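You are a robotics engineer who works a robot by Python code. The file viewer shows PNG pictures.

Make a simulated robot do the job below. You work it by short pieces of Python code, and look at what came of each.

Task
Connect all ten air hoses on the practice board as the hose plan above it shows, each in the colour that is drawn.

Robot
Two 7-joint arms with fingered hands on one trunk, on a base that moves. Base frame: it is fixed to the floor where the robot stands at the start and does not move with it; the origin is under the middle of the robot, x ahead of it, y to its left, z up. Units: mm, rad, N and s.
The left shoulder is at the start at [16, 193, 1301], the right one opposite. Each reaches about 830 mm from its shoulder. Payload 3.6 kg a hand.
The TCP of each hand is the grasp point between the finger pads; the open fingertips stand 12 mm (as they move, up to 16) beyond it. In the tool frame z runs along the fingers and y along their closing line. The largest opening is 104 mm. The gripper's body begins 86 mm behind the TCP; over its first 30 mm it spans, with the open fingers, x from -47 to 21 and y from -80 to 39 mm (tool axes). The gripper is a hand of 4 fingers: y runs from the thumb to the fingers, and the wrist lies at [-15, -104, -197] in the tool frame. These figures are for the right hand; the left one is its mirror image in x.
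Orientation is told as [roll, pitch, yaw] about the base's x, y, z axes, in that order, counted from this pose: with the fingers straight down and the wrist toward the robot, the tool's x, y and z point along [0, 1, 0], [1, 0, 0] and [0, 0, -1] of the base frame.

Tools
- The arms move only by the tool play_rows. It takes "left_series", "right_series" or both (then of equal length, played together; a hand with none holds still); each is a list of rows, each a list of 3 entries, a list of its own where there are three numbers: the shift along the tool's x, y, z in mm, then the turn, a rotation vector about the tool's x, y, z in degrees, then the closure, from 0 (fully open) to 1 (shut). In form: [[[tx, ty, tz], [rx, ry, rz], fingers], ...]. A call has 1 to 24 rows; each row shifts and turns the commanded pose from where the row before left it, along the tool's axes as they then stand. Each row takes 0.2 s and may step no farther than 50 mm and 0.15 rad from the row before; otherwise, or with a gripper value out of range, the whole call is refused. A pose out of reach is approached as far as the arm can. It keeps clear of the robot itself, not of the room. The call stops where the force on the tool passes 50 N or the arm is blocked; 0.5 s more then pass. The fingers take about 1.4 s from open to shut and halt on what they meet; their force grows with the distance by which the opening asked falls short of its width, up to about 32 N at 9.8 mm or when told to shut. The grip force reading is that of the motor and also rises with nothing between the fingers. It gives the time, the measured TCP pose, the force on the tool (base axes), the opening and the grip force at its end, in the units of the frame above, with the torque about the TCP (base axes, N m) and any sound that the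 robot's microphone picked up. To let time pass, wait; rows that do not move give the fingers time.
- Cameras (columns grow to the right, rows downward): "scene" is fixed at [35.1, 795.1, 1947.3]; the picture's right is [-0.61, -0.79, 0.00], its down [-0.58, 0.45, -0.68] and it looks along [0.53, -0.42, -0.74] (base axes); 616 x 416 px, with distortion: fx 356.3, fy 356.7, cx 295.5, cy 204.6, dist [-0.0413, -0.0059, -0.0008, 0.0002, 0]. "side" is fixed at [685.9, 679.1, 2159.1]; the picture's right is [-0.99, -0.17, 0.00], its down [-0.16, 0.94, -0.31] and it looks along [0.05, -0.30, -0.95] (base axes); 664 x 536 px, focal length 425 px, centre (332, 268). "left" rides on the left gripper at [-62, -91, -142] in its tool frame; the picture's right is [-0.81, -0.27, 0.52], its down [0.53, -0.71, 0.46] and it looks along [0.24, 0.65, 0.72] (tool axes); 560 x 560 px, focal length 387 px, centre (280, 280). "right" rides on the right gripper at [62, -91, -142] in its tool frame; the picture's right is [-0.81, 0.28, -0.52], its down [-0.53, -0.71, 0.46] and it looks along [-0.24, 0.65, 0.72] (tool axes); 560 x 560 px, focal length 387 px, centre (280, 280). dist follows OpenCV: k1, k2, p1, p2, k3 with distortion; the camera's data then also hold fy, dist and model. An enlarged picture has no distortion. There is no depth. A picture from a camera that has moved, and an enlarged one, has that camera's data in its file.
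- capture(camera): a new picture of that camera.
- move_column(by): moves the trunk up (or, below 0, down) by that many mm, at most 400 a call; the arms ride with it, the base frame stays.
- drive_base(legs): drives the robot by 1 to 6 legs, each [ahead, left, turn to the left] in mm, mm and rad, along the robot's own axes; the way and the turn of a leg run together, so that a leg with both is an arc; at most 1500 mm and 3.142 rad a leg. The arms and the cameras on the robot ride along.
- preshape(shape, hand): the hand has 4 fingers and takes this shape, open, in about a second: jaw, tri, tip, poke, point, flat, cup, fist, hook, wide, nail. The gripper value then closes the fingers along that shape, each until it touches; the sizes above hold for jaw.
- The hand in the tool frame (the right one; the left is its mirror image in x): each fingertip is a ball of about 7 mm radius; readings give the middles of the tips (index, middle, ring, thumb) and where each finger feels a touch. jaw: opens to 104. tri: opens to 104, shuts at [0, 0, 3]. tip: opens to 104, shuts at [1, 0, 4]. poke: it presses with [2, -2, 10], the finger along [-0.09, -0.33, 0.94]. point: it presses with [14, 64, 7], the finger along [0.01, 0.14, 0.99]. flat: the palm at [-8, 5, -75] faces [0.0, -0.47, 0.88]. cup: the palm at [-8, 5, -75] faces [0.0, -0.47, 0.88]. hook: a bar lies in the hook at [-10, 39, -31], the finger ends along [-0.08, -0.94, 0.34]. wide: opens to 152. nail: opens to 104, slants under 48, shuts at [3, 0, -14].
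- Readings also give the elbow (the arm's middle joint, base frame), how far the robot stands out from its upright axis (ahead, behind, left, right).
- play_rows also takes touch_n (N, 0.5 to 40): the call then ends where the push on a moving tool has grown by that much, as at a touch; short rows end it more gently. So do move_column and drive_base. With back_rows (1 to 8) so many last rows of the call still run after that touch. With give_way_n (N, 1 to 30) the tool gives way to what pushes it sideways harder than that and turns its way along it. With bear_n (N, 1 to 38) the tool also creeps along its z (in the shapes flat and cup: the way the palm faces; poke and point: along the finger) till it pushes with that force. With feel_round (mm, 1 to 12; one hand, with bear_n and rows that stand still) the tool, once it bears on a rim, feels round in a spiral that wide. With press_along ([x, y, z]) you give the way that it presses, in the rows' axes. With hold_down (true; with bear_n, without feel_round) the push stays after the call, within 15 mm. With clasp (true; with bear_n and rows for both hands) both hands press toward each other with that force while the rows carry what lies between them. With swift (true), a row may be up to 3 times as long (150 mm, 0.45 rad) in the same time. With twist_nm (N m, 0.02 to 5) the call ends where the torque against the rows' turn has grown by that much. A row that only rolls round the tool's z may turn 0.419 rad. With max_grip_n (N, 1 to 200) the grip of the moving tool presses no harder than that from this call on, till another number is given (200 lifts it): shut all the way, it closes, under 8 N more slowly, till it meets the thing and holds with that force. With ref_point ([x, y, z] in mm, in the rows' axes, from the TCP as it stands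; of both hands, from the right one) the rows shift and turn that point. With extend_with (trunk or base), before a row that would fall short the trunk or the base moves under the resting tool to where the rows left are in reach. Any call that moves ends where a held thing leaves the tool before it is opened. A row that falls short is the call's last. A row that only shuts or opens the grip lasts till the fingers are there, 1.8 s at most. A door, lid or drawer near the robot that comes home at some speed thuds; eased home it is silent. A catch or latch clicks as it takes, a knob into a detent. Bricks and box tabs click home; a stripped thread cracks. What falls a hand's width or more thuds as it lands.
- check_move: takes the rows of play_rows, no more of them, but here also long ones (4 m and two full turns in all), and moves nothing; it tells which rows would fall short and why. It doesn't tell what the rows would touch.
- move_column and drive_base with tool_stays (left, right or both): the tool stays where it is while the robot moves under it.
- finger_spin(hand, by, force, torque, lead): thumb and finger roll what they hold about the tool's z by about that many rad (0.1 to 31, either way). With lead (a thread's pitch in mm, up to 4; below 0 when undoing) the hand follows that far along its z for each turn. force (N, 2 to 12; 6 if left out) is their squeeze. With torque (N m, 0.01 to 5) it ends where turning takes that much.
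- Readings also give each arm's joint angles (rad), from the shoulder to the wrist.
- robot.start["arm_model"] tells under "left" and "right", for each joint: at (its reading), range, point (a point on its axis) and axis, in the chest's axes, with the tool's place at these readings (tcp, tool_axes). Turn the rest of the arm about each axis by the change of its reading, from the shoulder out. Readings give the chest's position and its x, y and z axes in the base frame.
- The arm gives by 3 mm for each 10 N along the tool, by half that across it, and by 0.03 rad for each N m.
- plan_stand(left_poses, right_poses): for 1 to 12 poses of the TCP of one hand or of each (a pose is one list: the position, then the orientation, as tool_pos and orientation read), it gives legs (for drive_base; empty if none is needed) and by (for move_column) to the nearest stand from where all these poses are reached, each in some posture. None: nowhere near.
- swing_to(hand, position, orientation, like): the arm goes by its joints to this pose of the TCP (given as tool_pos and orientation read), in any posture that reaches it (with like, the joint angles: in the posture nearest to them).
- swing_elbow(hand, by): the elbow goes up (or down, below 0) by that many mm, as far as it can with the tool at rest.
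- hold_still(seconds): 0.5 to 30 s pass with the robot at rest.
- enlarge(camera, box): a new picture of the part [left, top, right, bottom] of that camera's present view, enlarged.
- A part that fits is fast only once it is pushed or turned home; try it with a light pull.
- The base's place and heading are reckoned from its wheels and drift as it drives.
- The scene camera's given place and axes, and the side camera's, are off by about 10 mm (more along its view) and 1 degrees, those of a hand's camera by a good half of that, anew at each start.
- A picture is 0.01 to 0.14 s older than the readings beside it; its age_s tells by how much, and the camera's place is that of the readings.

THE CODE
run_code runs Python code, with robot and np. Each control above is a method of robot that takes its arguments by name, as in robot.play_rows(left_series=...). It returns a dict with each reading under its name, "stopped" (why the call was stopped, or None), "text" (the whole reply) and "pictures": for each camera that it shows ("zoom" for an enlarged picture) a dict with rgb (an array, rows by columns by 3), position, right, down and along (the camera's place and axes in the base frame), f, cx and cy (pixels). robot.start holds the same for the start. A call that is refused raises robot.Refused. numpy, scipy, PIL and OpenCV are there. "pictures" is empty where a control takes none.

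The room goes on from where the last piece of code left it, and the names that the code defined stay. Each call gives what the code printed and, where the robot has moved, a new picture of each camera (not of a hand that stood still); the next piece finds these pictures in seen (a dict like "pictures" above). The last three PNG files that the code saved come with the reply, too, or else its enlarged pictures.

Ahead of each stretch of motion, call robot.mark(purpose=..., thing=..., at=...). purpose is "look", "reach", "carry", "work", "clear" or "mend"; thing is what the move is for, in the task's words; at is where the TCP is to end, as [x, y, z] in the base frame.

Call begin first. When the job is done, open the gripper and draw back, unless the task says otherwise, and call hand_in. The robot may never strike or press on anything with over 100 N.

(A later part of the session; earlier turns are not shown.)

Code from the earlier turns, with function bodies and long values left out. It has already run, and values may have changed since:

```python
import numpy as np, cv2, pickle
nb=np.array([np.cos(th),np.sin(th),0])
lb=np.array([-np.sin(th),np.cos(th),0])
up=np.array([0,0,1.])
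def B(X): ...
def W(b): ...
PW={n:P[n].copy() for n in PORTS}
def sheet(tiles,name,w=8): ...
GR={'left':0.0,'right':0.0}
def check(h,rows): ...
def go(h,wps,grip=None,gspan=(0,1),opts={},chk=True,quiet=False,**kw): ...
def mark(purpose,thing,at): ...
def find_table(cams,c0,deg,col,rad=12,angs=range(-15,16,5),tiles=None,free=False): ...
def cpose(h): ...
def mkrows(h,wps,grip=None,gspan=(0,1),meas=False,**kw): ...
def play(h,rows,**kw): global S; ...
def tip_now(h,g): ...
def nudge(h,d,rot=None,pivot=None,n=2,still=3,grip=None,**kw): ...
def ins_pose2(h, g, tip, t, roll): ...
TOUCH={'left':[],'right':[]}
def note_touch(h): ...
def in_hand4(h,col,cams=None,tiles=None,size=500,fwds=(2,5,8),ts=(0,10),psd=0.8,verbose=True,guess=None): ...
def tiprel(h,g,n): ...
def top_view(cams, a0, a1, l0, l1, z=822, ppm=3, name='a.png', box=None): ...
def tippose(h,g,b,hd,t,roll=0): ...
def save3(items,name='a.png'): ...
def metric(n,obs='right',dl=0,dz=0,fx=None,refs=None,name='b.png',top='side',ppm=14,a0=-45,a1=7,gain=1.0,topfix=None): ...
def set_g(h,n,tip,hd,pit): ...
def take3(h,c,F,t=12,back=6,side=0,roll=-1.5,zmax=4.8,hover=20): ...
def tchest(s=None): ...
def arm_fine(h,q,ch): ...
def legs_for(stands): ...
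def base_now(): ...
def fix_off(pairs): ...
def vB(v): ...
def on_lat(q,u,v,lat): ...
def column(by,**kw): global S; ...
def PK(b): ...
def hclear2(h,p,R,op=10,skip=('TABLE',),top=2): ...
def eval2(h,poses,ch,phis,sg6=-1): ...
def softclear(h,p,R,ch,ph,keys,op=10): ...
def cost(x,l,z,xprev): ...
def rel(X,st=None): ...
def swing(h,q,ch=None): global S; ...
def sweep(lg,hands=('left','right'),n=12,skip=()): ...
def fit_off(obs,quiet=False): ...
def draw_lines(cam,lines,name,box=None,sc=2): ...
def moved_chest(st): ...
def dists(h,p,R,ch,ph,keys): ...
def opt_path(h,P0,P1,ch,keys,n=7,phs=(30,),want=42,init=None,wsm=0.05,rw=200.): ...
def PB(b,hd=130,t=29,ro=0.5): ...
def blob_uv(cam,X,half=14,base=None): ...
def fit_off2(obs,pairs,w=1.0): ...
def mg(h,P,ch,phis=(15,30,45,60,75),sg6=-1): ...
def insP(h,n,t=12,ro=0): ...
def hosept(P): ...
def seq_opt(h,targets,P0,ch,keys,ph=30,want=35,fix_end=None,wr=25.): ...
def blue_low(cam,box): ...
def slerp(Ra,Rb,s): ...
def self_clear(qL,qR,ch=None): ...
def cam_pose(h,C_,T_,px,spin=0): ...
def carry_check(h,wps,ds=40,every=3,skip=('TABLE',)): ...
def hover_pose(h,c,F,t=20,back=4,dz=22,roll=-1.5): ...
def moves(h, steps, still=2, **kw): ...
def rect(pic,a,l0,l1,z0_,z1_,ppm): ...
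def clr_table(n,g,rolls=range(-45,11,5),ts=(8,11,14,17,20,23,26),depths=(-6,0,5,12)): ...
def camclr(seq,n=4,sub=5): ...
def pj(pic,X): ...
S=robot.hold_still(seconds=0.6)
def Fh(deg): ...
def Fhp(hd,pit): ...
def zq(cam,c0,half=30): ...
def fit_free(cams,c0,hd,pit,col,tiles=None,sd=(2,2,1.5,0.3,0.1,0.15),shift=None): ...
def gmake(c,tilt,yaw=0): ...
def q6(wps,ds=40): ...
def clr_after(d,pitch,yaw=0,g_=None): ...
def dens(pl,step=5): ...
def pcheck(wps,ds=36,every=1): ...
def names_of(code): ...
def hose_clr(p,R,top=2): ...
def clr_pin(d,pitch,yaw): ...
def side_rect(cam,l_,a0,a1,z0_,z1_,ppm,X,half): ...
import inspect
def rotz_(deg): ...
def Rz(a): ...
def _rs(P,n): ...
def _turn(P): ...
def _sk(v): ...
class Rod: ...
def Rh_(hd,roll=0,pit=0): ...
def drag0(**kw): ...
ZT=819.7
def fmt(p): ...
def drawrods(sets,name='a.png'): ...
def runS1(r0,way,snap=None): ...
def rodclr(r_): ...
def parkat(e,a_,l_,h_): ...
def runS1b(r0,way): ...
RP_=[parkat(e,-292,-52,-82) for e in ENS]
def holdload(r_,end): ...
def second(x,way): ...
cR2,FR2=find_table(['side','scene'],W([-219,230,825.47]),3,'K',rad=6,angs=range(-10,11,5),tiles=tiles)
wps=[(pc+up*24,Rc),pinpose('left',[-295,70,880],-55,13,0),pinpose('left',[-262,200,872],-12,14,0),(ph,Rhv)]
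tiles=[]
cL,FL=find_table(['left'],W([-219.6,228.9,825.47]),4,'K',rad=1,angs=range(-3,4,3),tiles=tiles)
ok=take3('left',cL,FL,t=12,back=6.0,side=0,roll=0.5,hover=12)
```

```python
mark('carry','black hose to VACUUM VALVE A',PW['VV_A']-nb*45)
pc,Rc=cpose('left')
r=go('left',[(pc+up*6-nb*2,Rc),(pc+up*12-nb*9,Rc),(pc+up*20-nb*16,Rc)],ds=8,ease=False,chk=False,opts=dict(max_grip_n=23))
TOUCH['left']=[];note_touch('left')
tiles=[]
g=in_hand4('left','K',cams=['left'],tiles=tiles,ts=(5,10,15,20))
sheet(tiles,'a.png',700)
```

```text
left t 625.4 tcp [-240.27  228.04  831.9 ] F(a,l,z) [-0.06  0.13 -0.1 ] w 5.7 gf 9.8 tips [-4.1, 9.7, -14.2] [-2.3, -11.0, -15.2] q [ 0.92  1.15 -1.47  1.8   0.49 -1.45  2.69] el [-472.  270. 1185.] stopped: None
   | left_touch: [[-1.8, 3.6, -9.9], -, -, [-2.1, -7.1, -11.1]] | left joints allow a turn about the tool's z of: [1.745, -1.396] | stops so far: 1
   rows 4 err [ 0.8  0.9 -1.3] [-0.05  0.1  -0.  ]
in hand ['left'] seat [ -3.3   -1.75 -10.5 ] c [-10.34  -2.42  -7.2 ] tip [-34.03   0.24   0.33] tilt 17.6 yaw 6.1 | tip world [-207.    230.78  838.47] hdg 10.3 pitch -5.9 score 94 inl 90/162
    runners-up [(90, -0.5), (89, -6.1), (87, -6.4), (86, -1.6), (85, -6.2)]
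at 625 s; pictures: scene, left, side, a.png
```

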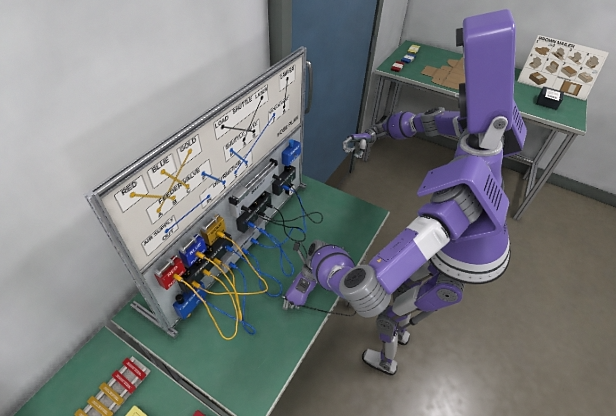

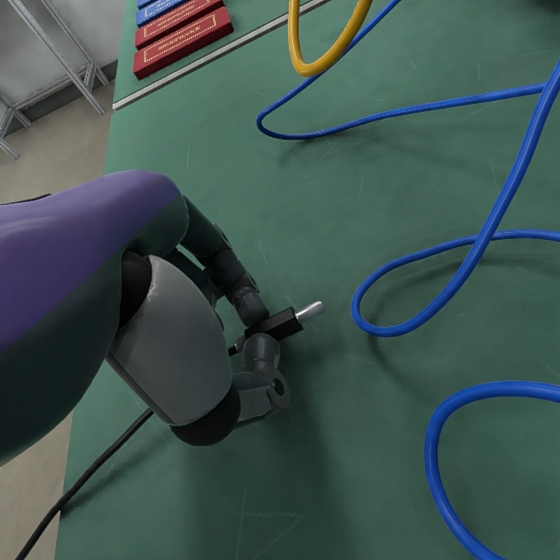

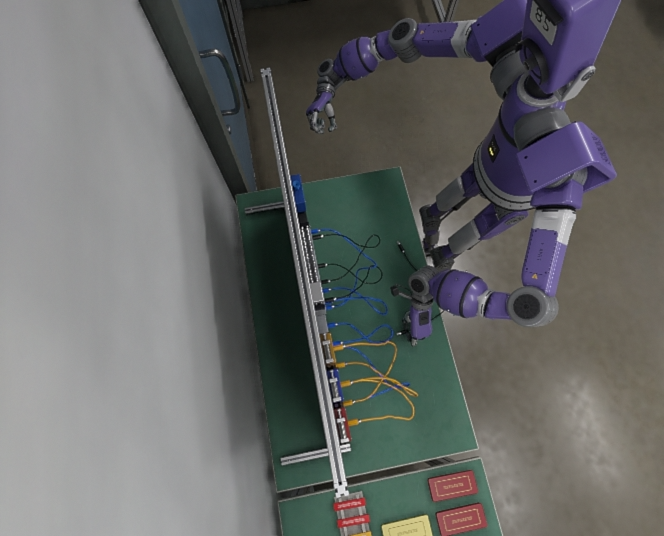

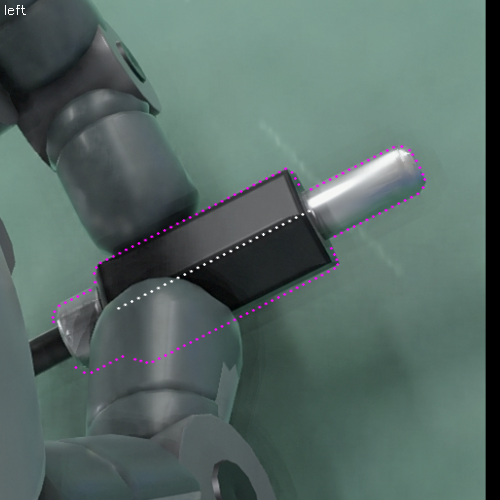

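```python
tiles=[]
g=in_hand4('left','K',cams=['left','side','scene'],tiles=tiles,ts=(5,10,15,20))
sheet(tiles,'a.png',1200)
clr_table('VV_A',g,rolls=range(-15,31,5),ts=(8,11,14,17,20))
ch=tchest()
for roll in range(-15,31,5):
    print(roll,[ (mg('left',ins_pose2('left',g,PW['VV_A']-nb*13,t,roll),ch),mg('left',ins_pose2('left',g,PW['VV_A']+nb*17,t,roll),ch)) for t in (11,14,17)])
```

```text
in hand ['left', 'side', 'scene'] seat [ -3.3   -1.75 -10.5 ] c [-9.36 -2.97 -7.73] tip [-33.66  -1.16  -2.11] tilt 13.0 yaw 4.1 | tip world [-207.75  229.33  840.79] hdg 8.3 pitch -1.4 score 163 inl 151/573
    runners-up [(156, -0.1), (154, -0.0), (150, -0.1), (150, -0.0), (146, -0.1)]
roll -15: |t8   2.2 PANEL/cam |t11   9.9 PANEL/cam |t14  11.5 VV/iPI |t17  12.0 VV/i |t20  12.1 VV/i
roll -10: |t8   2.2 PANEL/cam |t11   9.9 PANEL/cam |t14  11.5 VV/iPI |t17  12.0 VV/i |t20  12.1 VV/i
roll  -5: |t8   2.2 PANEL/cam |t11   9.9 PANEL/cam |t14  11.5 VV/iPI |t17  12.0 VV/i |t20  12.1 VV/i
roll   0: |t8   2.2 PANEL/cam |t11   9.9 PANEL/cam |t14  10.9 plugV/iPI |t17   9.3 plugV/iPI |t20   7.8 plugV/iPI
roll   5: |t8   2.2 PANEL/cam |t11   7.7 plugV/iPI |t14   6.3 plugV/iPI |t17   4.8 plugV/iPI |t20   3.4 plugV/iPI
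roll  10: |t8   2.2 PANEL/cam |t11   3.1 plugV/iPI |t14   1.8 plugV/iPI |t17   0.5 plugV/iPI |t20  -0.7 plugV/iPI
roll  15: |t8  -0.3 plugV/iPI |t11  -1.5 plugV/iPI |t14  -2.5 plugV/iPI |t17  -3.5 plugV/iPI |t20  -4.3 plugV/iPI
roll  20: |t8  -4.8 plugV/iPI |t11  -5.6 plugV/iPI |t14  -6.3 plugV/iPI |t17  -6.7 plugV/iPI |t20  -6.8 plugV/iPI
roll  25: |t8  -8.6 plugV/iPI |t11  -8.8 plugV/iPI |t14  -8.6 plugV/iPI |t17  -8.0 plugV/iPI |t20  -7.0 plugV/iPI
roll  30: |t8 -10.3 plugV/iPI |t11  -9.3 plugV/iPI |t14  -8.0 plugV/iPI |t17  -6.6 plugV/iPI |t20  -4.9 plugV/iPI
-15 [(0.06, -1.0), (0.05, -1.0), (0.06, 0.08)]
-10 [(0.06, 0.04), (0.08, 0.14), (0.09, 0.19)]
-5 [(0.08, 0.19), (0.08, 0.21), (0.09, 0.2)]
0 [(0.11, 0.23), (0.12, 0.22), (0.12, 0.22)]
5 [(0.15, 0.25), (0.16, 0.25), (0.16, 0.25)]
10 [(0.2, 0.29), (0.21, 0.29), (0.21, 0.3)]
15 [(0.26, 0.33), (0.26, 0.34), (0.27, 0.34)]
20 [(0.32, 0.38), (0.33, 0.39), (0.3, 0.4)]
25 [(0.38, 0.44), (0.35, 0.45), (0.29, 0.38)]
30 [(0.41, 0.5), (0.34, 0.44), (0.35, 0.41)]
at 625 s; pictures: a.png
```

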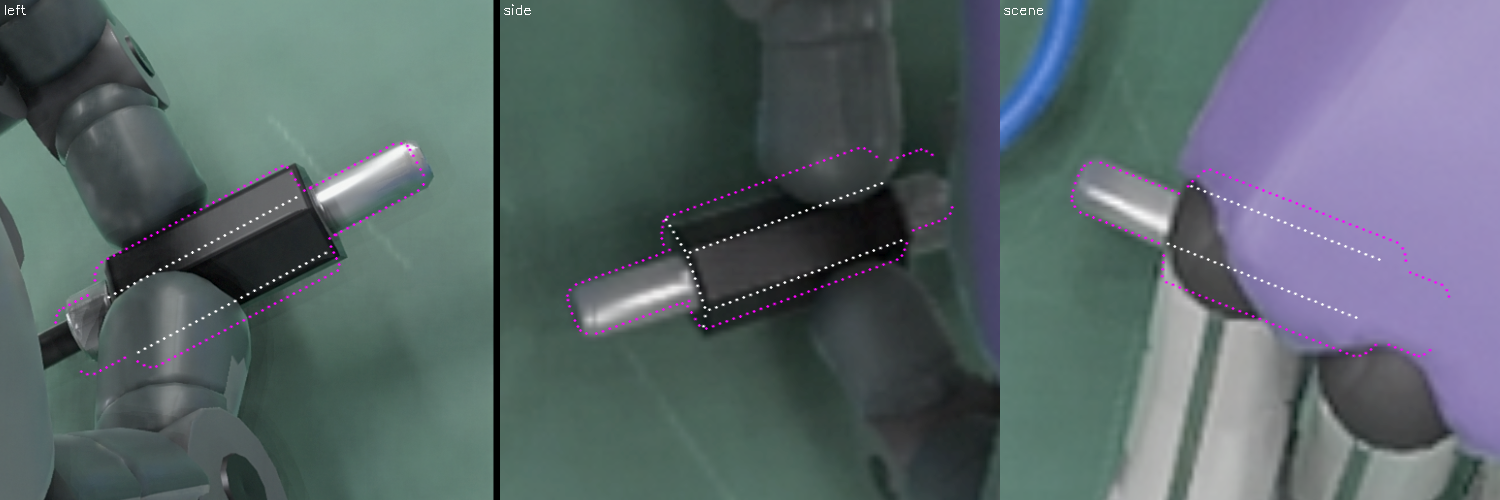

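```python
g=gmake(np.array([-9.8,-2.7,-7.6]),13,3)
def tp_(c,hd,t,roll):  # plug-centre waypoint (table-relative z) -> pose
    u=np.array([np.cos(np.radians(hd)),np.sin(np.radians(hd)),0]); b=np.array(c,float)+24*u+[0,0,ZT]
    return tippose('left',g,b,hd,t,roll)
WY=[([-252,160,38],-38,13,0),([-256,70,45],-75,13,0),([-256,-30,48],-88,13,0),([-245,-125,62],-85,13,0),([-190,-190,100],-58,13,0),([-115,-185,143],-25,13,2)]
wps=[tp_(*w) for w in WY]+[ins_pose2('left',g,PW['VV_A']-nb*32,13,3),ins_pose2('left',g,PW['VV_A']-nb*13,13,3)]
rows=pcheck(wps,ds=36); print(len(rows),check('left',rows)[0:1])
for rp_ in RP_:
    x=runS1b(rp_,[(c,Rh_(h)) for c,h,_,_ in WY]+[([-50,-160,158],Rh_(0,3)),([-12,-160,158],Rh_(0,3))]); print(fmt(x[0].plug(0)),x[3],x[4])
```

```text
0 [-243.  222.  835.] [(168, 'plugSV_P', 'cam')] [(36, 'B4', 'th'), (56, 'K2', 'cam')]
1 [-246.  211.  837.] [(184, 'plugSV_P', 'cam')] [(38, 'B4', 'i'), (62, 'B2', 'thIP')]
2 [-249.  201.  840.] [(196, 'plugIN', 'iPIP')] [(39, 'B4', 'i'), (66, 'B2', 'th')]
3 [-252.  190.  842.] [(193, 'plugIN', 'iPIP')] [(39, 'B4', 'iDIP'), (67, 'B2', 'th')]
4 [-255.  179.  845.] [(191, 'plugIN', 'iPIP')] [(40, 'B4', 'iDIP'), (66, 'B2', 'i')]
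5 [-257.  168.  847.] [(190, 'plugIN', 'iPIP')] [(43, 'B4', 'iPIP'), (62, 'B2', 'i')]
6 [-258.  153.  849.] [(184, 'plugD1', 'iPIP')] [(45, 'B4', 'iPIP'), (51, 'B2', 'iDIP')]
7 [-258.  135.  851.] [(179, 'plugD1', 'iPIP')] [(42, 'B2', 'i'), (54, 'B4', 'iPIP')]
8 [-257.  118.  852.] [(176, 'plugD1', 'iPIP')] [(36, 'B2', 'iPIP'), (69, 'B4', 'iPIP')]
9 [-257.  100.  853.] [(171, 'plugD2', 'iPIP')] [(37, 'B2', 'iPIP'), (67, 'K2', 'palm')]
10 [-257.   81.  855.] [(169, 'plugD2', 'iPIP')] [(46, 'B2', 'iPIP'), (56, 'K2', 'iMCP')]
11 [-256.   50.  856.] [(167, 'plugD3', 'iPIP')] [(43, 'K2', 'iMCP'), (64, 'B1', 'iMCP')]
12 [-256.   15.  857.] [(168, 'plugD3', 'iPIP')] [(43, 'K2', 'iMCP'), (52, 'B1', 'iMCP')]
13 [-254.  -21.  859.] [(178, 'plugD3', 'iPIP')] [(31, 'K1', 'iMCP'), (47, 'K2', 'palm')]
14 [-251.  -56.  863.] [(184, 'plugVV_P', 'iPIP')] [(19, 'K1', 'iMCP'), (61, 'B1', 'palm')]
15 [-247.  -91.  868.] [(173, 'plugVV_P', 'iPIP')] [(19, 'K1', 'palm'), (77, 'B1', 'palm')]
16 [-240. -120.  875.] [(163, 'plugVV_P', 'iPIP')] [(20, 'K1', 'palm'), (88, 'B1', 'palm')]
17 [-226. -139.  886.] [(150, 'plugVV_P', 'iPIP')] [(27, 'K1', 'palm'), (91, 'B1', 'palm')]
18 [-212. -157.  896.] [(138, 'plugVV_P', 'iPIP')] [(40, 'K1', 'palm'), (95, 'B1', 'palm')]
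19 [-198. -175.  906.] [(128, 'plugVV_P', 'iPIP')] [(54, 'K1', 'palm'), (93, 'B1', 'iPIP')]
20 [-183. -181.  916.] [(116, 'plugVV_P', 'iPIP')] [(59, 'K1', 'palm'), (84, 'B1', 'iPIP')]
21 [-167. -181.  926.] [(102, 'plugVV_P', 'iPIP')] [(61, 'K1', 'palm'), (72, 'B1', 'iPIP')]
22 [-151. -181.  936.] [(89, 'plugVV_P', 'iPIP')] [(61, 'B1', 'iPIP'), (65, 'K1', 'palm')]
23 [-136. -181.  945.] [(77, 'plugVV_P', 'iPIP')] [(53, 'B1', 'iPIP'), (72, 'K1', 'palm')]
24 [-119. -178.  954.] [(65, 'plugVV_P', 'iPIP')] [(44, 'B1', 'iPIP'), (74, 'K1', 'iPIP')]
25 [-100. -171.  959.] [(51, 'plugVV_P', 'iPIP')] [(32, 'B1', 'iPIP'), (66, 'K1', 'iPIP')]
26 [ -80. -164.  964.] [(38, 'plugVV_P', 'iPIP')] [(22, 'B1', 'iPIP'), (59, 'K1', 'iPIP')]
27 [ -57. -158.  968.] [(21, 'plugVV_P', 'iPIP')] [(15, 'B1', 'iPIP'), (57, 'K1', 'palm')]
28 [ -46. -158.  968.] [(14, 'plugVV_P', 'i')] [(13, 'B1', 'iPIP'), (58, 'K1', 'palm')]
q6 (np.float64(-1.99), 3.9, 13.6, 29)
29 (True,)
(-325  -73   6) hd  176 pit  -0 (23, 'B2') -325
(-329  -78   6) hd -178 pit  -0 (31, 'B2') -329
(-327  -70   6) hd  178 pit  -0 (27, 'B2') -327
(-330  -85   6) hd -180 pit  -0 (28, 'B2') -330
(-326  -98   6) hd -172 pit  -0 (29, 'B2') -326
at 625 s; pictures: scene, side
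```

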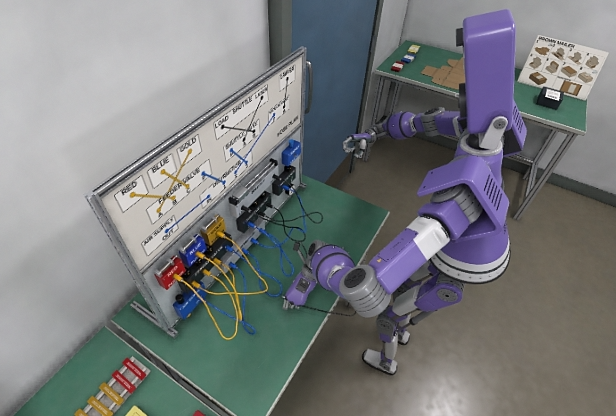

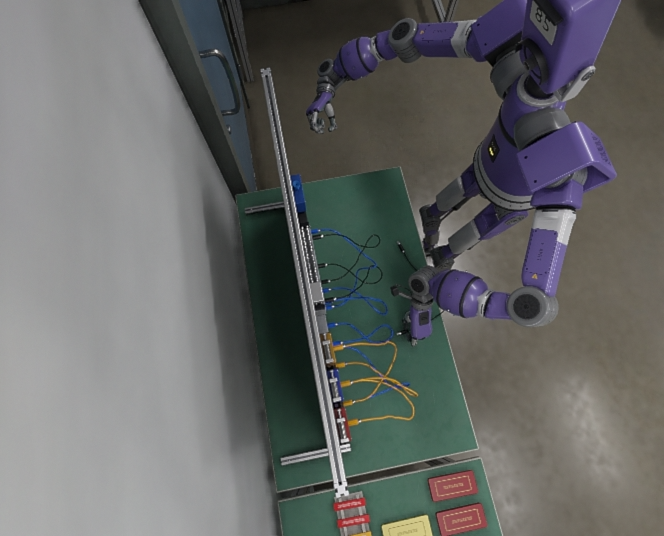

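```python
import io,contextlib
f_=io.StringIO()
with contextlib.redirect_stdout(f_):
    rows,seq=mkrows('left',wps,ds=36); _=carry_check('left',seq,every=2) if False else None
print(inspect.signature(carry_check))
print([ (j['range']) for j in robot.start['arm_model']['left']['joints']] if 'joints' in robot.start['arm_model']['left'] else robot.start['arm_model']['left'].keys())
f_=io.StringIO()
with contextlib.redirect_stdout(f_):
    _=carry_check('left',wps,ds=36,every=2)
print('\n'.join(l[:150] for l in f_.getvalue().splitlines()))
```

```text
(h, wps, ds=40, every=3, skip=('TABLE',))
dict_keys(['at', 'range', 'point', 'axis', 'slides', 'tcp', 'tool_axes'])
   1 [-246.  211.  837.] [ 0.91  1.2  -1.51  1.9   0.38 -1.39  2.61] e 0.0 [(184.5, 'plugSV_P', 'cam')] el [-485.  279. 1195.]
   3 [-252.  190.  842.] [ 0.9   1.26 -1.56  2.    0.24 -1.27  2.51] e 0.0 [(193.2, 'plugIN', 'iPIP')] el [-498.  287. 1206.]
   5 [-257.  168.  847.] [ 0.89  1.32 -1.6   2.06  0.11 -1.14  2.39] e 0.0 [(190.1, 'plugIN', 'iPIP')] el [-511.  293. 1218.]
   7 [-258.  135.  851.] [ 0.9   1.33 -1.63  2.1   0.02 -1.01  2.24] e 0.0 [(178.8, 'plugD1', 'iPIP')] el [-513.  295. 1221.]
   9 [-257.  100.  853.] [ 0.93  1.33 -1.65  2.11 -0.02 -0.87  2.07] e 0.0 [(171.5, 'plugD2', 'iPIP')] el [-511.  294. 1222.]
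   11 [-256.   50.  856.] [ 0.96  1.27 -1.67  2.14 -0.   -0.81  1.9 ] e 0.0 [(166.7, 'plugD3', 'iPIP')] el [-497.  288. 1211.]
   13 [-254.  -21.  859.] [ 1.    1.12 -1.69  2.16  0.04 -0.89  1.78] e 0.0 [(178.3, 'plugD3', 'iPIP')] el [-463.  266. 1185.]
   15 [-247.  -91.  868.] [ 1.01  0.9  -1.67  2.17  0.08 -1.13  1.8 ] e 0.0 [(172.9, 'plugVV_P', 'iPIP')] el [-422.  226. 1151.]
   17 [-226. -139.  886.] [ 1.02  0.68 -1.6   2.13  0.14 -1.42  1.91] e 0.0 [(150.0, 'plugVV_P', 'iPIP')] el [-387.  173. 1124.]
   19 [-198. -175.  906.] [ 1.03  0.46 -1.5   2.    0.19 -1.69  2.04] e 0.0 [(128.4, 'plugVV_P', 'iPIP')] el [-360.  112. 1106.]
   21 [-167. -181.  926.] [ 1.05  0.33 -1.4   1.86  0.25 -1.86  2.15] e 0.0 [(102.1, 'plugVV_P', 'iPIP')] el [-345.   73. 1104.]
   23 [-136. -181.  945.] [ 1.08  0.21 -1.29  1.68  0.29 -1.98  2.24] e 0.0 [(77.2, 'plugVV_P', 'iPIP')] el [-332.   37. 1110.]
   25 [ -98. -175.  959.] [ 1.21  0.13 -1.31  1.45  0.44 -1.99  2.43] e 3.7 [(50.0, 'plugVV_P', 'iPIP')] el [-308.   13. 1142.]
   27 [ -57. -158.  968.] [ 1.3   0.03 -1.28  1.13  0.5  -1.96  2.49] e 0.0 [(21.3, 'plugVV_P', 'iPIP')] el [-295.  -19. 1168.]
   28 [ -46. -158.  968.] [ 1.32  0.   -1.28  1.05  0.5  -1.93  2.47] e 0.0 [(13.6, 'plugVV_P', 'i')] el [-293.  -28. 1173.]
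at 625 s; pictures: none, as the robot has not moved
```

```python
print(robot.start['arm_model']['left']['range'])
WY=[([-252,160,38],-38,13,0),([-257,70,45],-75,13,0),([-258,-30,48],-88,13,0),([-247,-125,62],-85,13,0),([-190,-190,100],-60,13,4),([-118,-185,143],-30,13,10)]
wps=[tp_(*w) for w in WY]+[ins_pose2('left',g,PW['VV_A']-nb*36-lb*5,13,7),ins_pose2('left',g,PW['VV_A']-nb*13,13,3.5)]
f_=io.StringIO()
with contextlib.redirect_stdout(f_):
    _=carry_check('left',wps,ds=36,every=1)
print('\n'.join(l[:130] for l in f_.getvalue().splitlines()[18:]))
rows,seq=mkrows('left',wps,ds=36); print(check('left',rows))
```

```text
[[-1.15192, 2.96706], [-0.40143, 2.56563], [-2.56563, 2.56563], [0.03491, 2.51327], [-2.86234, 2.86234], [-2.00713, 2.00713], [-3.00197, 3.00197]]
   18 [-218. -151.  892.] [ 1.04  0.63 -1.56  2.09  0.21 -1.48  1.94] e 0.0 [(142.3, 'plugVV_P', 'iPIP')] el [-376.  158. 1121.]
   19 [-203. -170.  903.] [ 1.05  0.52 -1.5   2.03  0.27 -1.6   2.  ] e 0.0 [(130.6, 'plugVV_P', 'iPIP')] el [-361.  128. 1115.]
   20 [-188. -181.  914.] [ 1.06  0.44 -1.45  1.95  0.31 -1.69  2.06] e 0.0 [(118.6, 'plugVV_P', 'iPIP')] el [-351.  105. 1112.]
   21 [-172. -182.  924.] [ 1.07  0.39 -1.39  1.89  0.36 -1.75  2.11] e 0.0 [(103.5, 'plugVV_P', 'iPIP')] el [-345.   92. 1113.]
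   22 [-156. -181.  934.] [ 1.08  0.35 -1.33  1.82  0.39 -1.81  2.16] e 0.0 [(89.1, 'plugVV_P', 'iPIP')] el [-338.   78. 1115.]
   23 [-140. -181.  944.] [ 1.1   0.3  -1.28  1.75  0.42 -1.86  2.21] e 0.0 [(75.9, 'plugVV_P', 'iPIP')] el [-332.   64. 1118.]
   24 [-124. -180.  953.] [ 1.12  0.25 -1.23  1.66  0.44 -1.9   2.26] e 0.0 [(64.2, 'plugVV_P', 'iPIP')] el [-326.   50. 1122.]
   25 [-109. -176.  958.] [ 1.13  0.2  -1.2   1.56  0.43 -1.95  2.32] e 0.0 [(53.7, 'plugVV_P', 'iPIP')] el [-320.   34. 1126.]
   26 [ -94. -171.  962.] [ 1.16  0.15 -1.18  1.45  0.42 -1.98  2.38] e 0.0 [(44.2, 'plugVV_P', 'iPIP')] el [-315.   18. 1132.]
   27 [ -78. -168.  965.] [ 1.2   0.1  -1.18  1.32  0.44 -1.99  2.45] e 1.4 [(35.1, 'plugVV_P', 'iPIP')] el [-307.    2. 1143.]
   28 [ -57. -161.  968.] [ 1.25  0.03 -1.19  1.14  0.42 -1.97  2.45] e 0.0 [(20.6, 'plugVV_P', 'iPIP')] el [-300.  -19. 1157.]
   29 [ -46. -158.  968.] [ 1.27 -0.01 -1.2   1.05  0.41 -1.95  2.43] e 0.0 [(13.3, 'plugVV_P', 'iPIP')] el [-298.  -30. 1164.]
(True, 'every row is in reach\nleft fingertips at the last pose, as now bent (base frame): [[762.0, 137.0, 982.0], [744.0, 120.0, 1023.0], [728.0, 113.0, 1026.0], [767.0, 116.0, 984.0]]')
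at 625 s; pictures: scene, side
```

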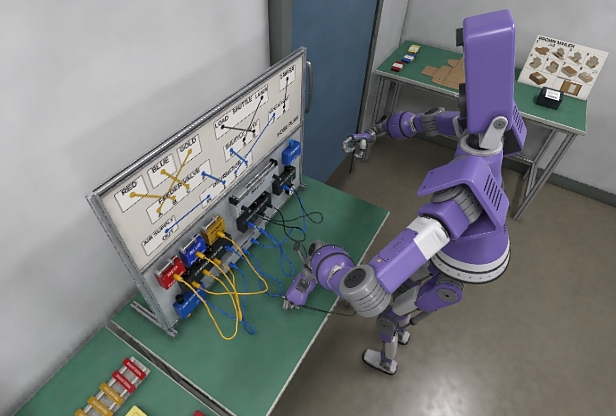

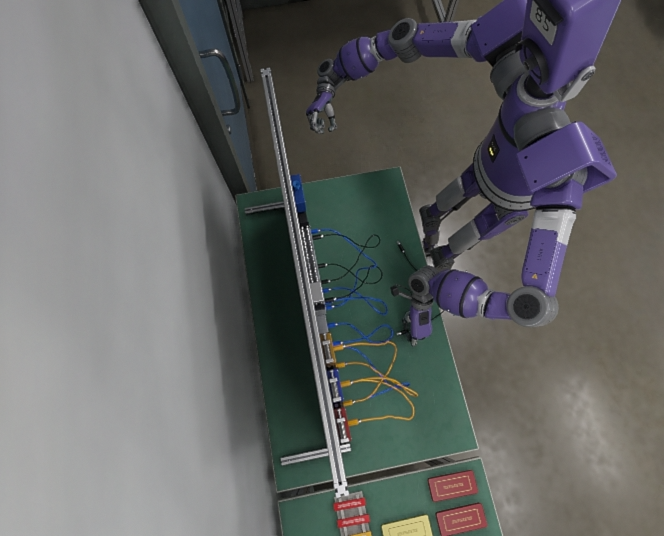

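```python
r=go('left',wps[:5],ds=28,opts=dict(max_grip_n=23))
top_view(['side'],-420,30,-350,300,z=826,ppm=1.5,name='a.png')
```

```text
left t 630.5 tcp [-194.23 -184.35  909.3 ] F(a,l,z) [ 0.47 -0.18 -0.6 ] w 6.6 gf 10.2 tips [-5.3, 7.5, -14.4] [-3.3, -12.8, -14.9] q [ 1.06  0.45 -1.48  1.97  0.29 -1.67  2.04] el [-352.  107. 1109.] stopped: None
   | left_touch: [[-1.3, 4.4, -9.7], -, -, [-2.7, -7.8, -11.0]] | left joints allow a turn about the tool's z of: [6.283, -1.222] | stops so far: 1
   rows 23 err [ 0.4 -2.4 -0.7] [ 0.04 -0.12 -0.07]
at 631 s; pictures: scene, left, side, a.png
```

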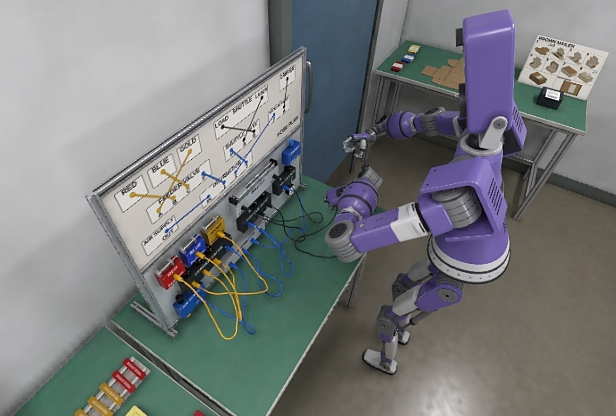

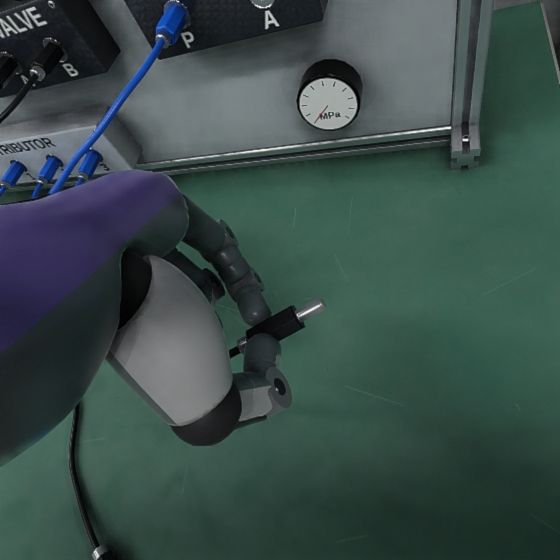

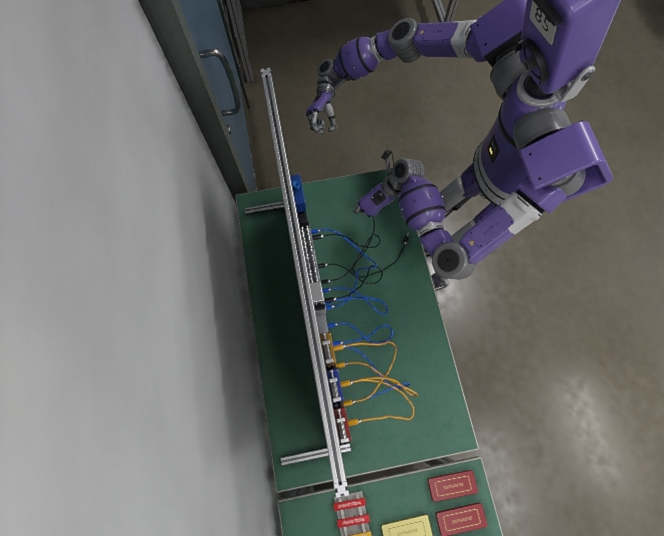

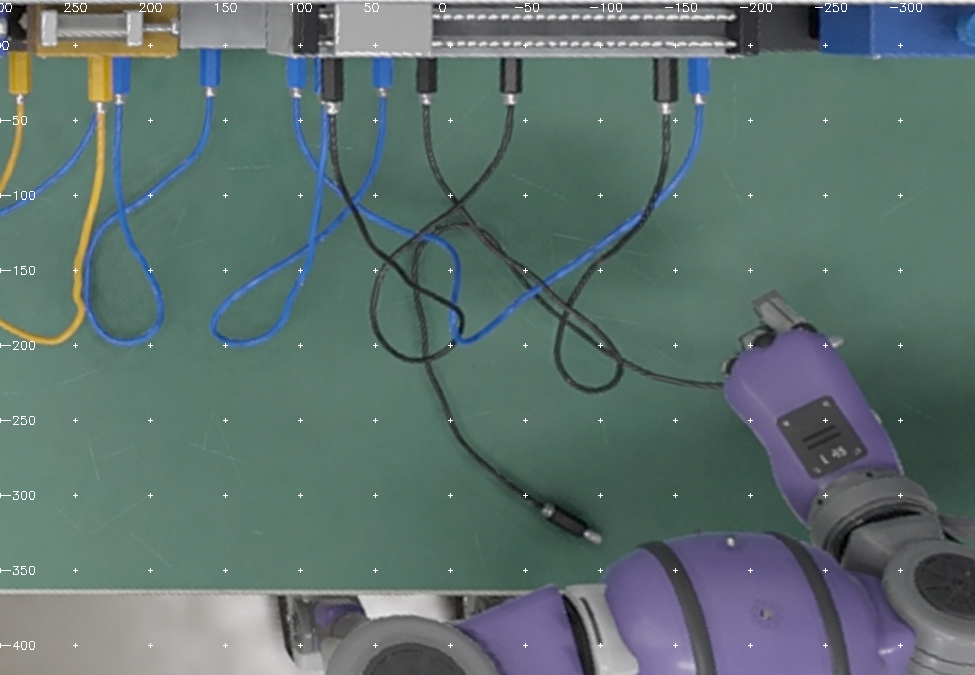

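```python
TOUCH['left']=[];note_touch('left')
tiles=[]
g2=in_hand4('left','K',cams=['left','side'],tiles=tiles,ts=(5,10,15,20))
g3=in_hand4('left','K',cams=['left'],tiles=tiles,ts=(10,15))
sheet(tiles,'a.png',1200)
```

```text
in hand ['left', 'side'] seat [ -3.3   -1.7  -10.35] c [-8.11 -2.52 -8.76] tip [-32.73  -0.87  -4.75] tilt 9.2 yaw 3.8 | tip world [-178.91 -211.08  921.36] hdg -56.0 pitch 3.5 score 105 inl 98/386
    runners-up [(105, -4.2), (104, 0.0), (104, -4.1), (104, -4.3), (103, -4.2)]
in hand ['left'] seat [ -3.3   -1.7  -10.35] c [-9.03 -2.63 -9.36] tip [-33.97  -2.99  -7.6 ] tilt 4.0 yaw -0.8 | tip world [-180.28 -212.52  924.55] hdg -60.3 pitch 9.1 score 100 inl 79/168
    runners-up [(98, -0.1), (98, -0.1), (97, 0.3), (96, 0.4), (96, 0.3)]
at 631 s; pictures: a.png
```

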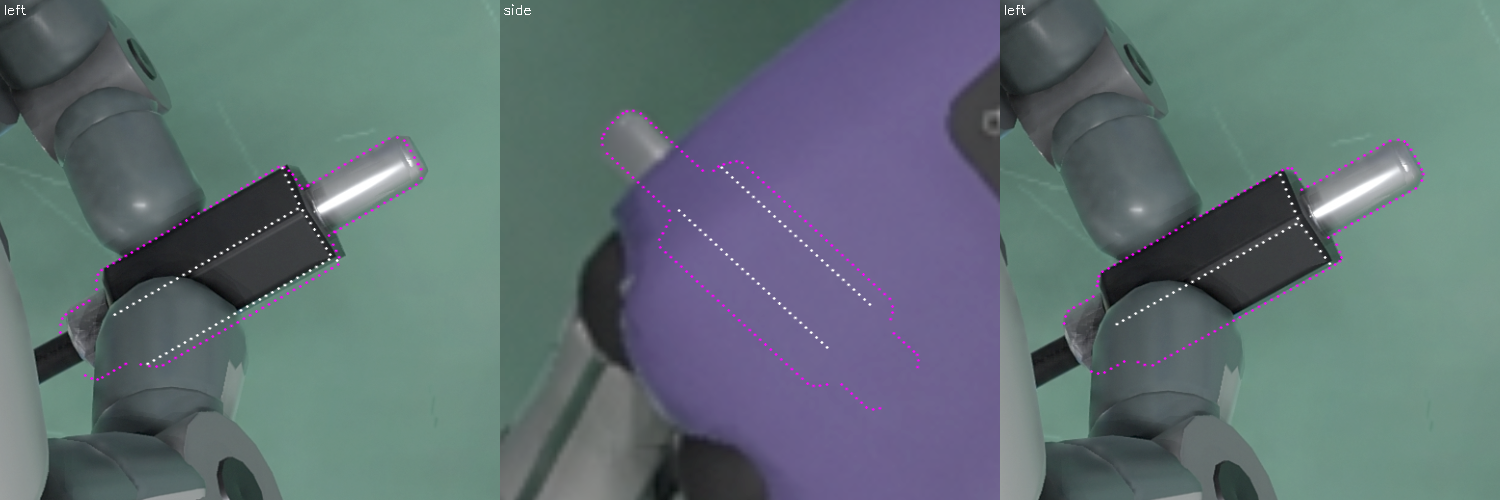

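```python
g=gmake(np.array([-8.7,-2.6,-8.9]),8,2)
wps=[tp_([-118,-185,143],-30,13,10),ins_pose2('left',g,PW['VV_A']-nb*36-lb*5,12.5,7),ins_pose2('left',g,PW['VV_A']-nb*13,12,3.5)]
r=go('left',wps,ds=24,opts=dict(max_grip_n=24))
metric('VV_A',obs='right',refs=['GRIP'],name='b.png',ppm=18,gain=1.3)
print(tiprel('left',g,'VV_A'))
```

```text
left t 634.0 tcp [ -44.33 -159.46  964.8 ] F(a,l,z) [-0.84  0.33  0.1 ] w 5.5 gf 10.6 tips [-3.6, 8.2, -14.0] [-4.4, -13.1, -14.8] q [ 1.28 -0.02 -1.2   1.01  0.43 -1.94  2.43] el [-297.  -36. 1168.] stopped: None
   | left_touch: [[-1.7, 2.6, -10.9], -, -, [-3.1, -7.2, -10.8]] | left joints allow a turn about the tool's z of: [2.443, -0.524] | stops so far: 1
   rows 11 err [ 0.5 -1.  -0.9] [-0.25  0.   -0.1 ]
ring fix right [] [ 0. -0.  0.]
[-12.81  -1.12  -0.92]
at 634 s; pictures: scene, left, side, b.png
```

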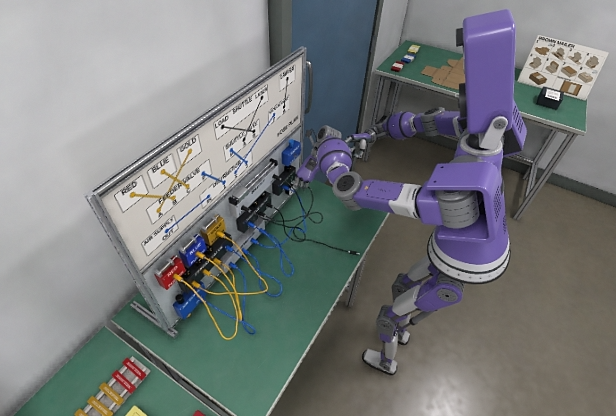

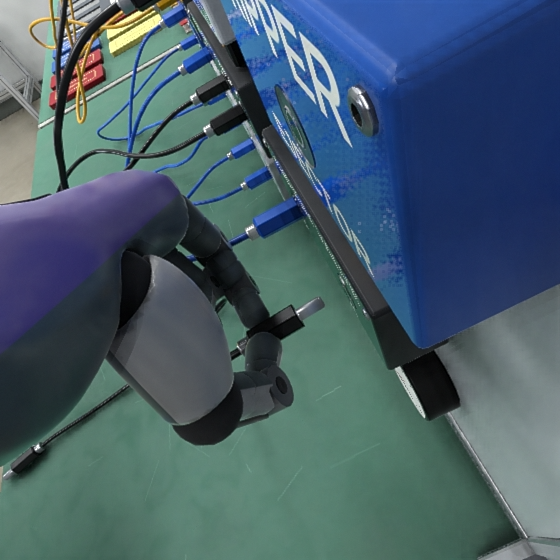

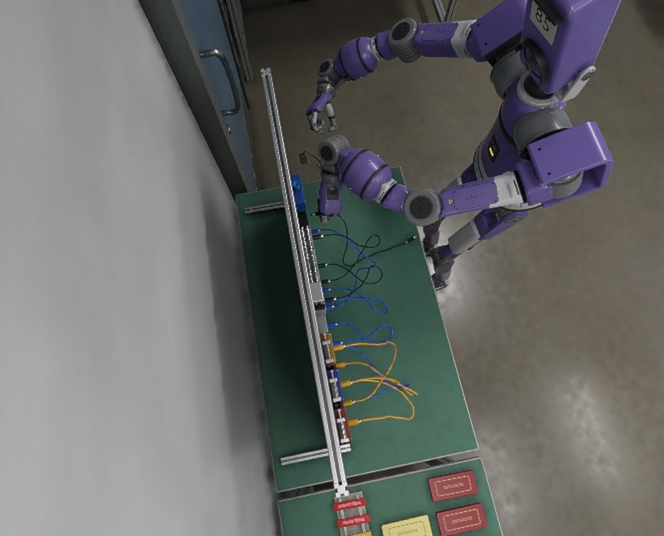

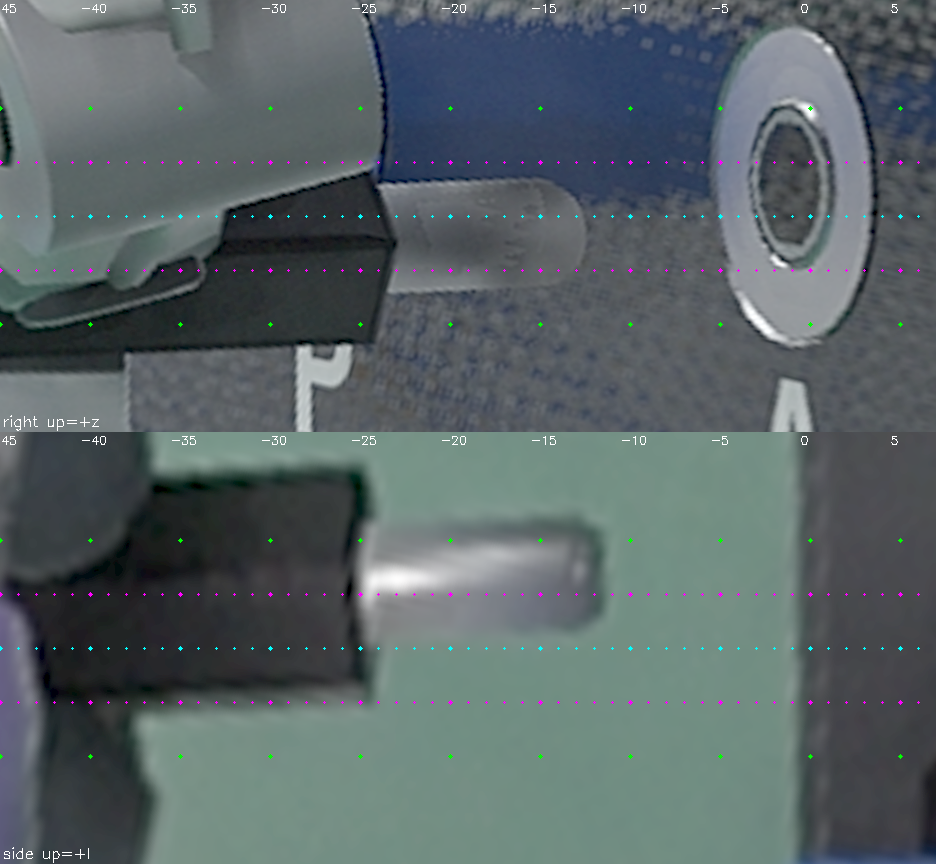

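```python
print(np.round(B(PW['VV_A']),2),np.round(B(PW['VV_P']),2),np.round(B(PW['GRIP']),2))
metric('VV_P',obs='right',refs=['VV_A'],name='a.png',ppm=18,gain=1.3)
metric('VV_A',obs='right',refs=['VV_A'],name='b.png',ppm=18,gain=1.3)
save3([('left',PW['VV_A']-nb*10,28)],'c.png')
```

```text
[   0.   -160.48  978.07] [   0.   -100.48  978.07] [   0.   -180.48 1078.07]
ring fix right [('VV_A', 83)] [ 0.84 -0.54 -1.61]
ring fix right [('VV_A', 83)] [ 0.85 -0.55 -1.63]
at 634 s; pictures: a.png, b.png, c.png
```

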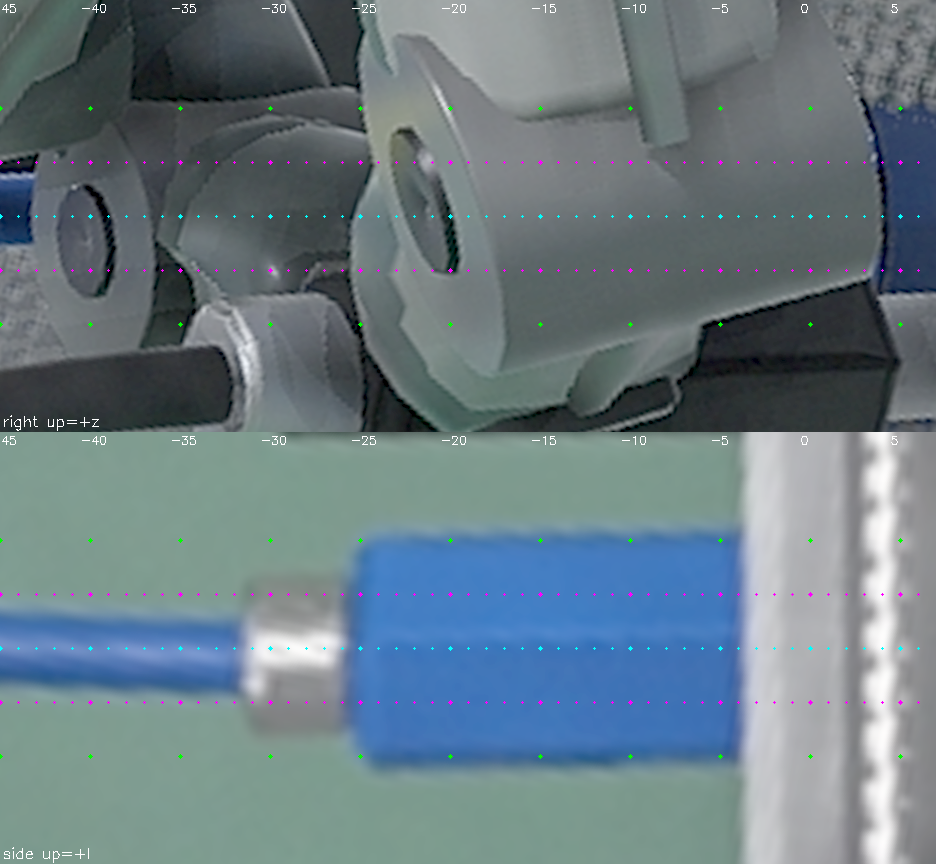

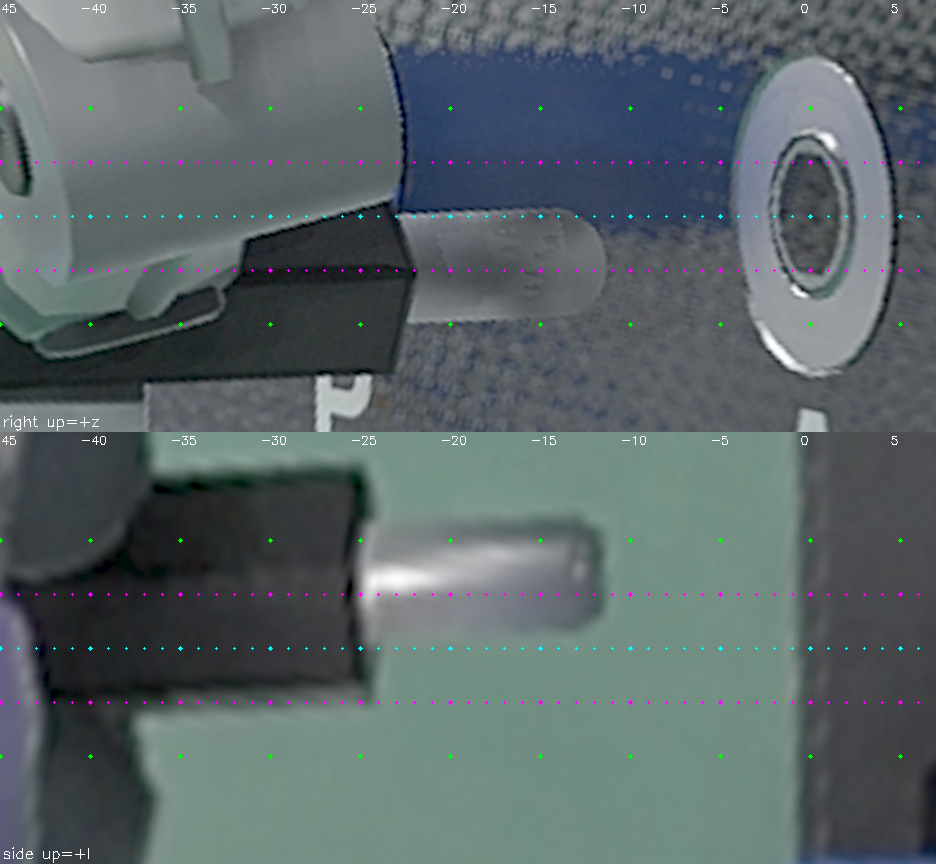

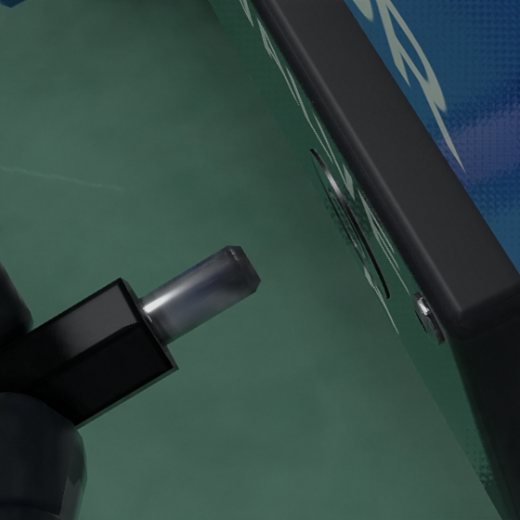

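```python
g=set_g('left','VV_A',[-11.6,2.9,-2.6],2.8,2.4)
mark('work','black hose plug into VACUUM VALVE A',PW['VV_A']-nb*20)
nudge('left',[9.3,-2.9,2.6],rot=[0,1.2,-2.2],pivot=tip_now('left',g),n=3,still=2,max_grip_n=24)
metric('VV_A',obs='right',refs=['VV_A'],name='b.png',ppm=18,gain=1.3)
print(tiprel('left',g,'VV_A'))
```

```text
moved [6.31 0.23 4.9 ] F [ 0.04 -0.41 -0.27] gf 10.8 w 5.4 tips [-3.6, 8.2, -14.0] [-3.6, -11.9, -15.4]  []
ring fix right [('VV_A', 80)] [ 1.03 -0.64 -1.7 ]
[-5.08  1.9   1.79]
at 635 s; pictures: scene, left, side, b.png
```

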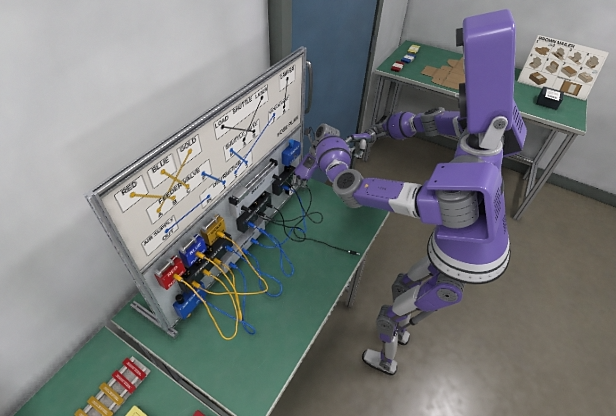

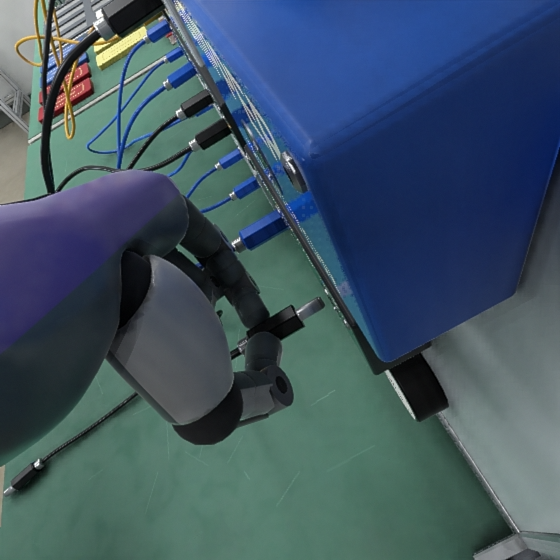

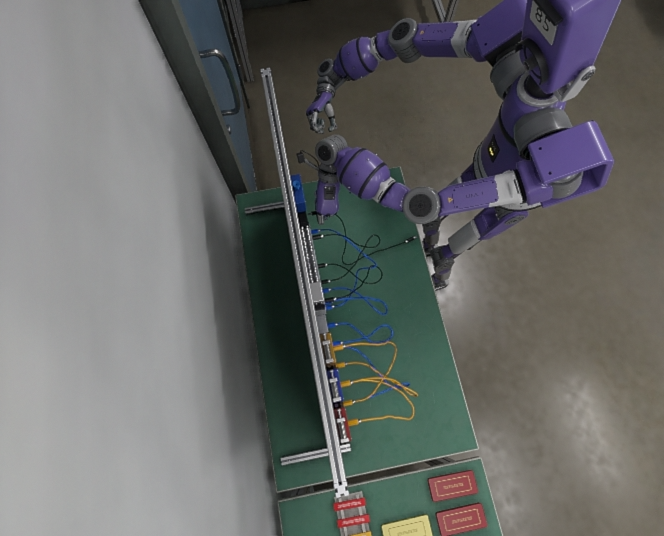

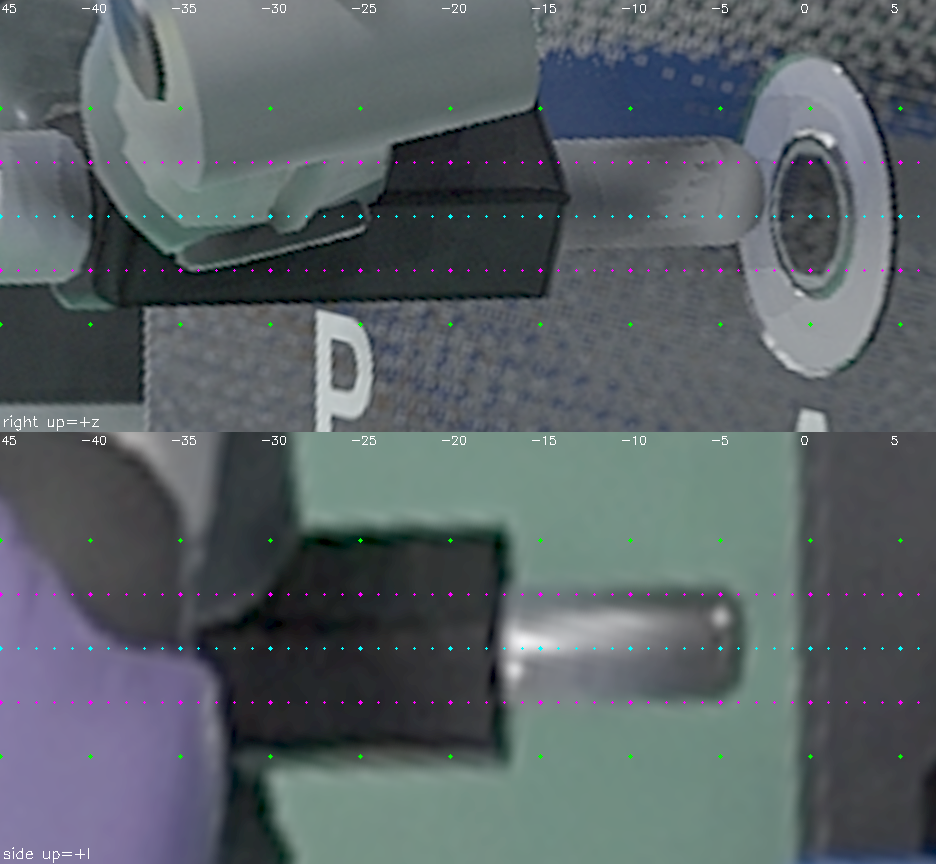

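```python
moves('left',[[1.0,-0.6,-0.8],[1.2,-0.3,-0.6]],still=2,touch_n=6,max_grip_n=25)
metric('VV_A',obs='right',refs=['VV_A'],fx=None,name='b.png',ppm=18,gain=1.3)
print(tiprel('left',g,'VV_A'))
```

```text
moved [ 4.1 -1.9 -2.7] F [-0.1 -0.   0.5] w 5.4 gf 11.1 None []
ring fix right [] [ 0. -0.  0.]
[-1.01 -0.   -0.85]
at 636 s; pictures: scene, left, side, b.png
```

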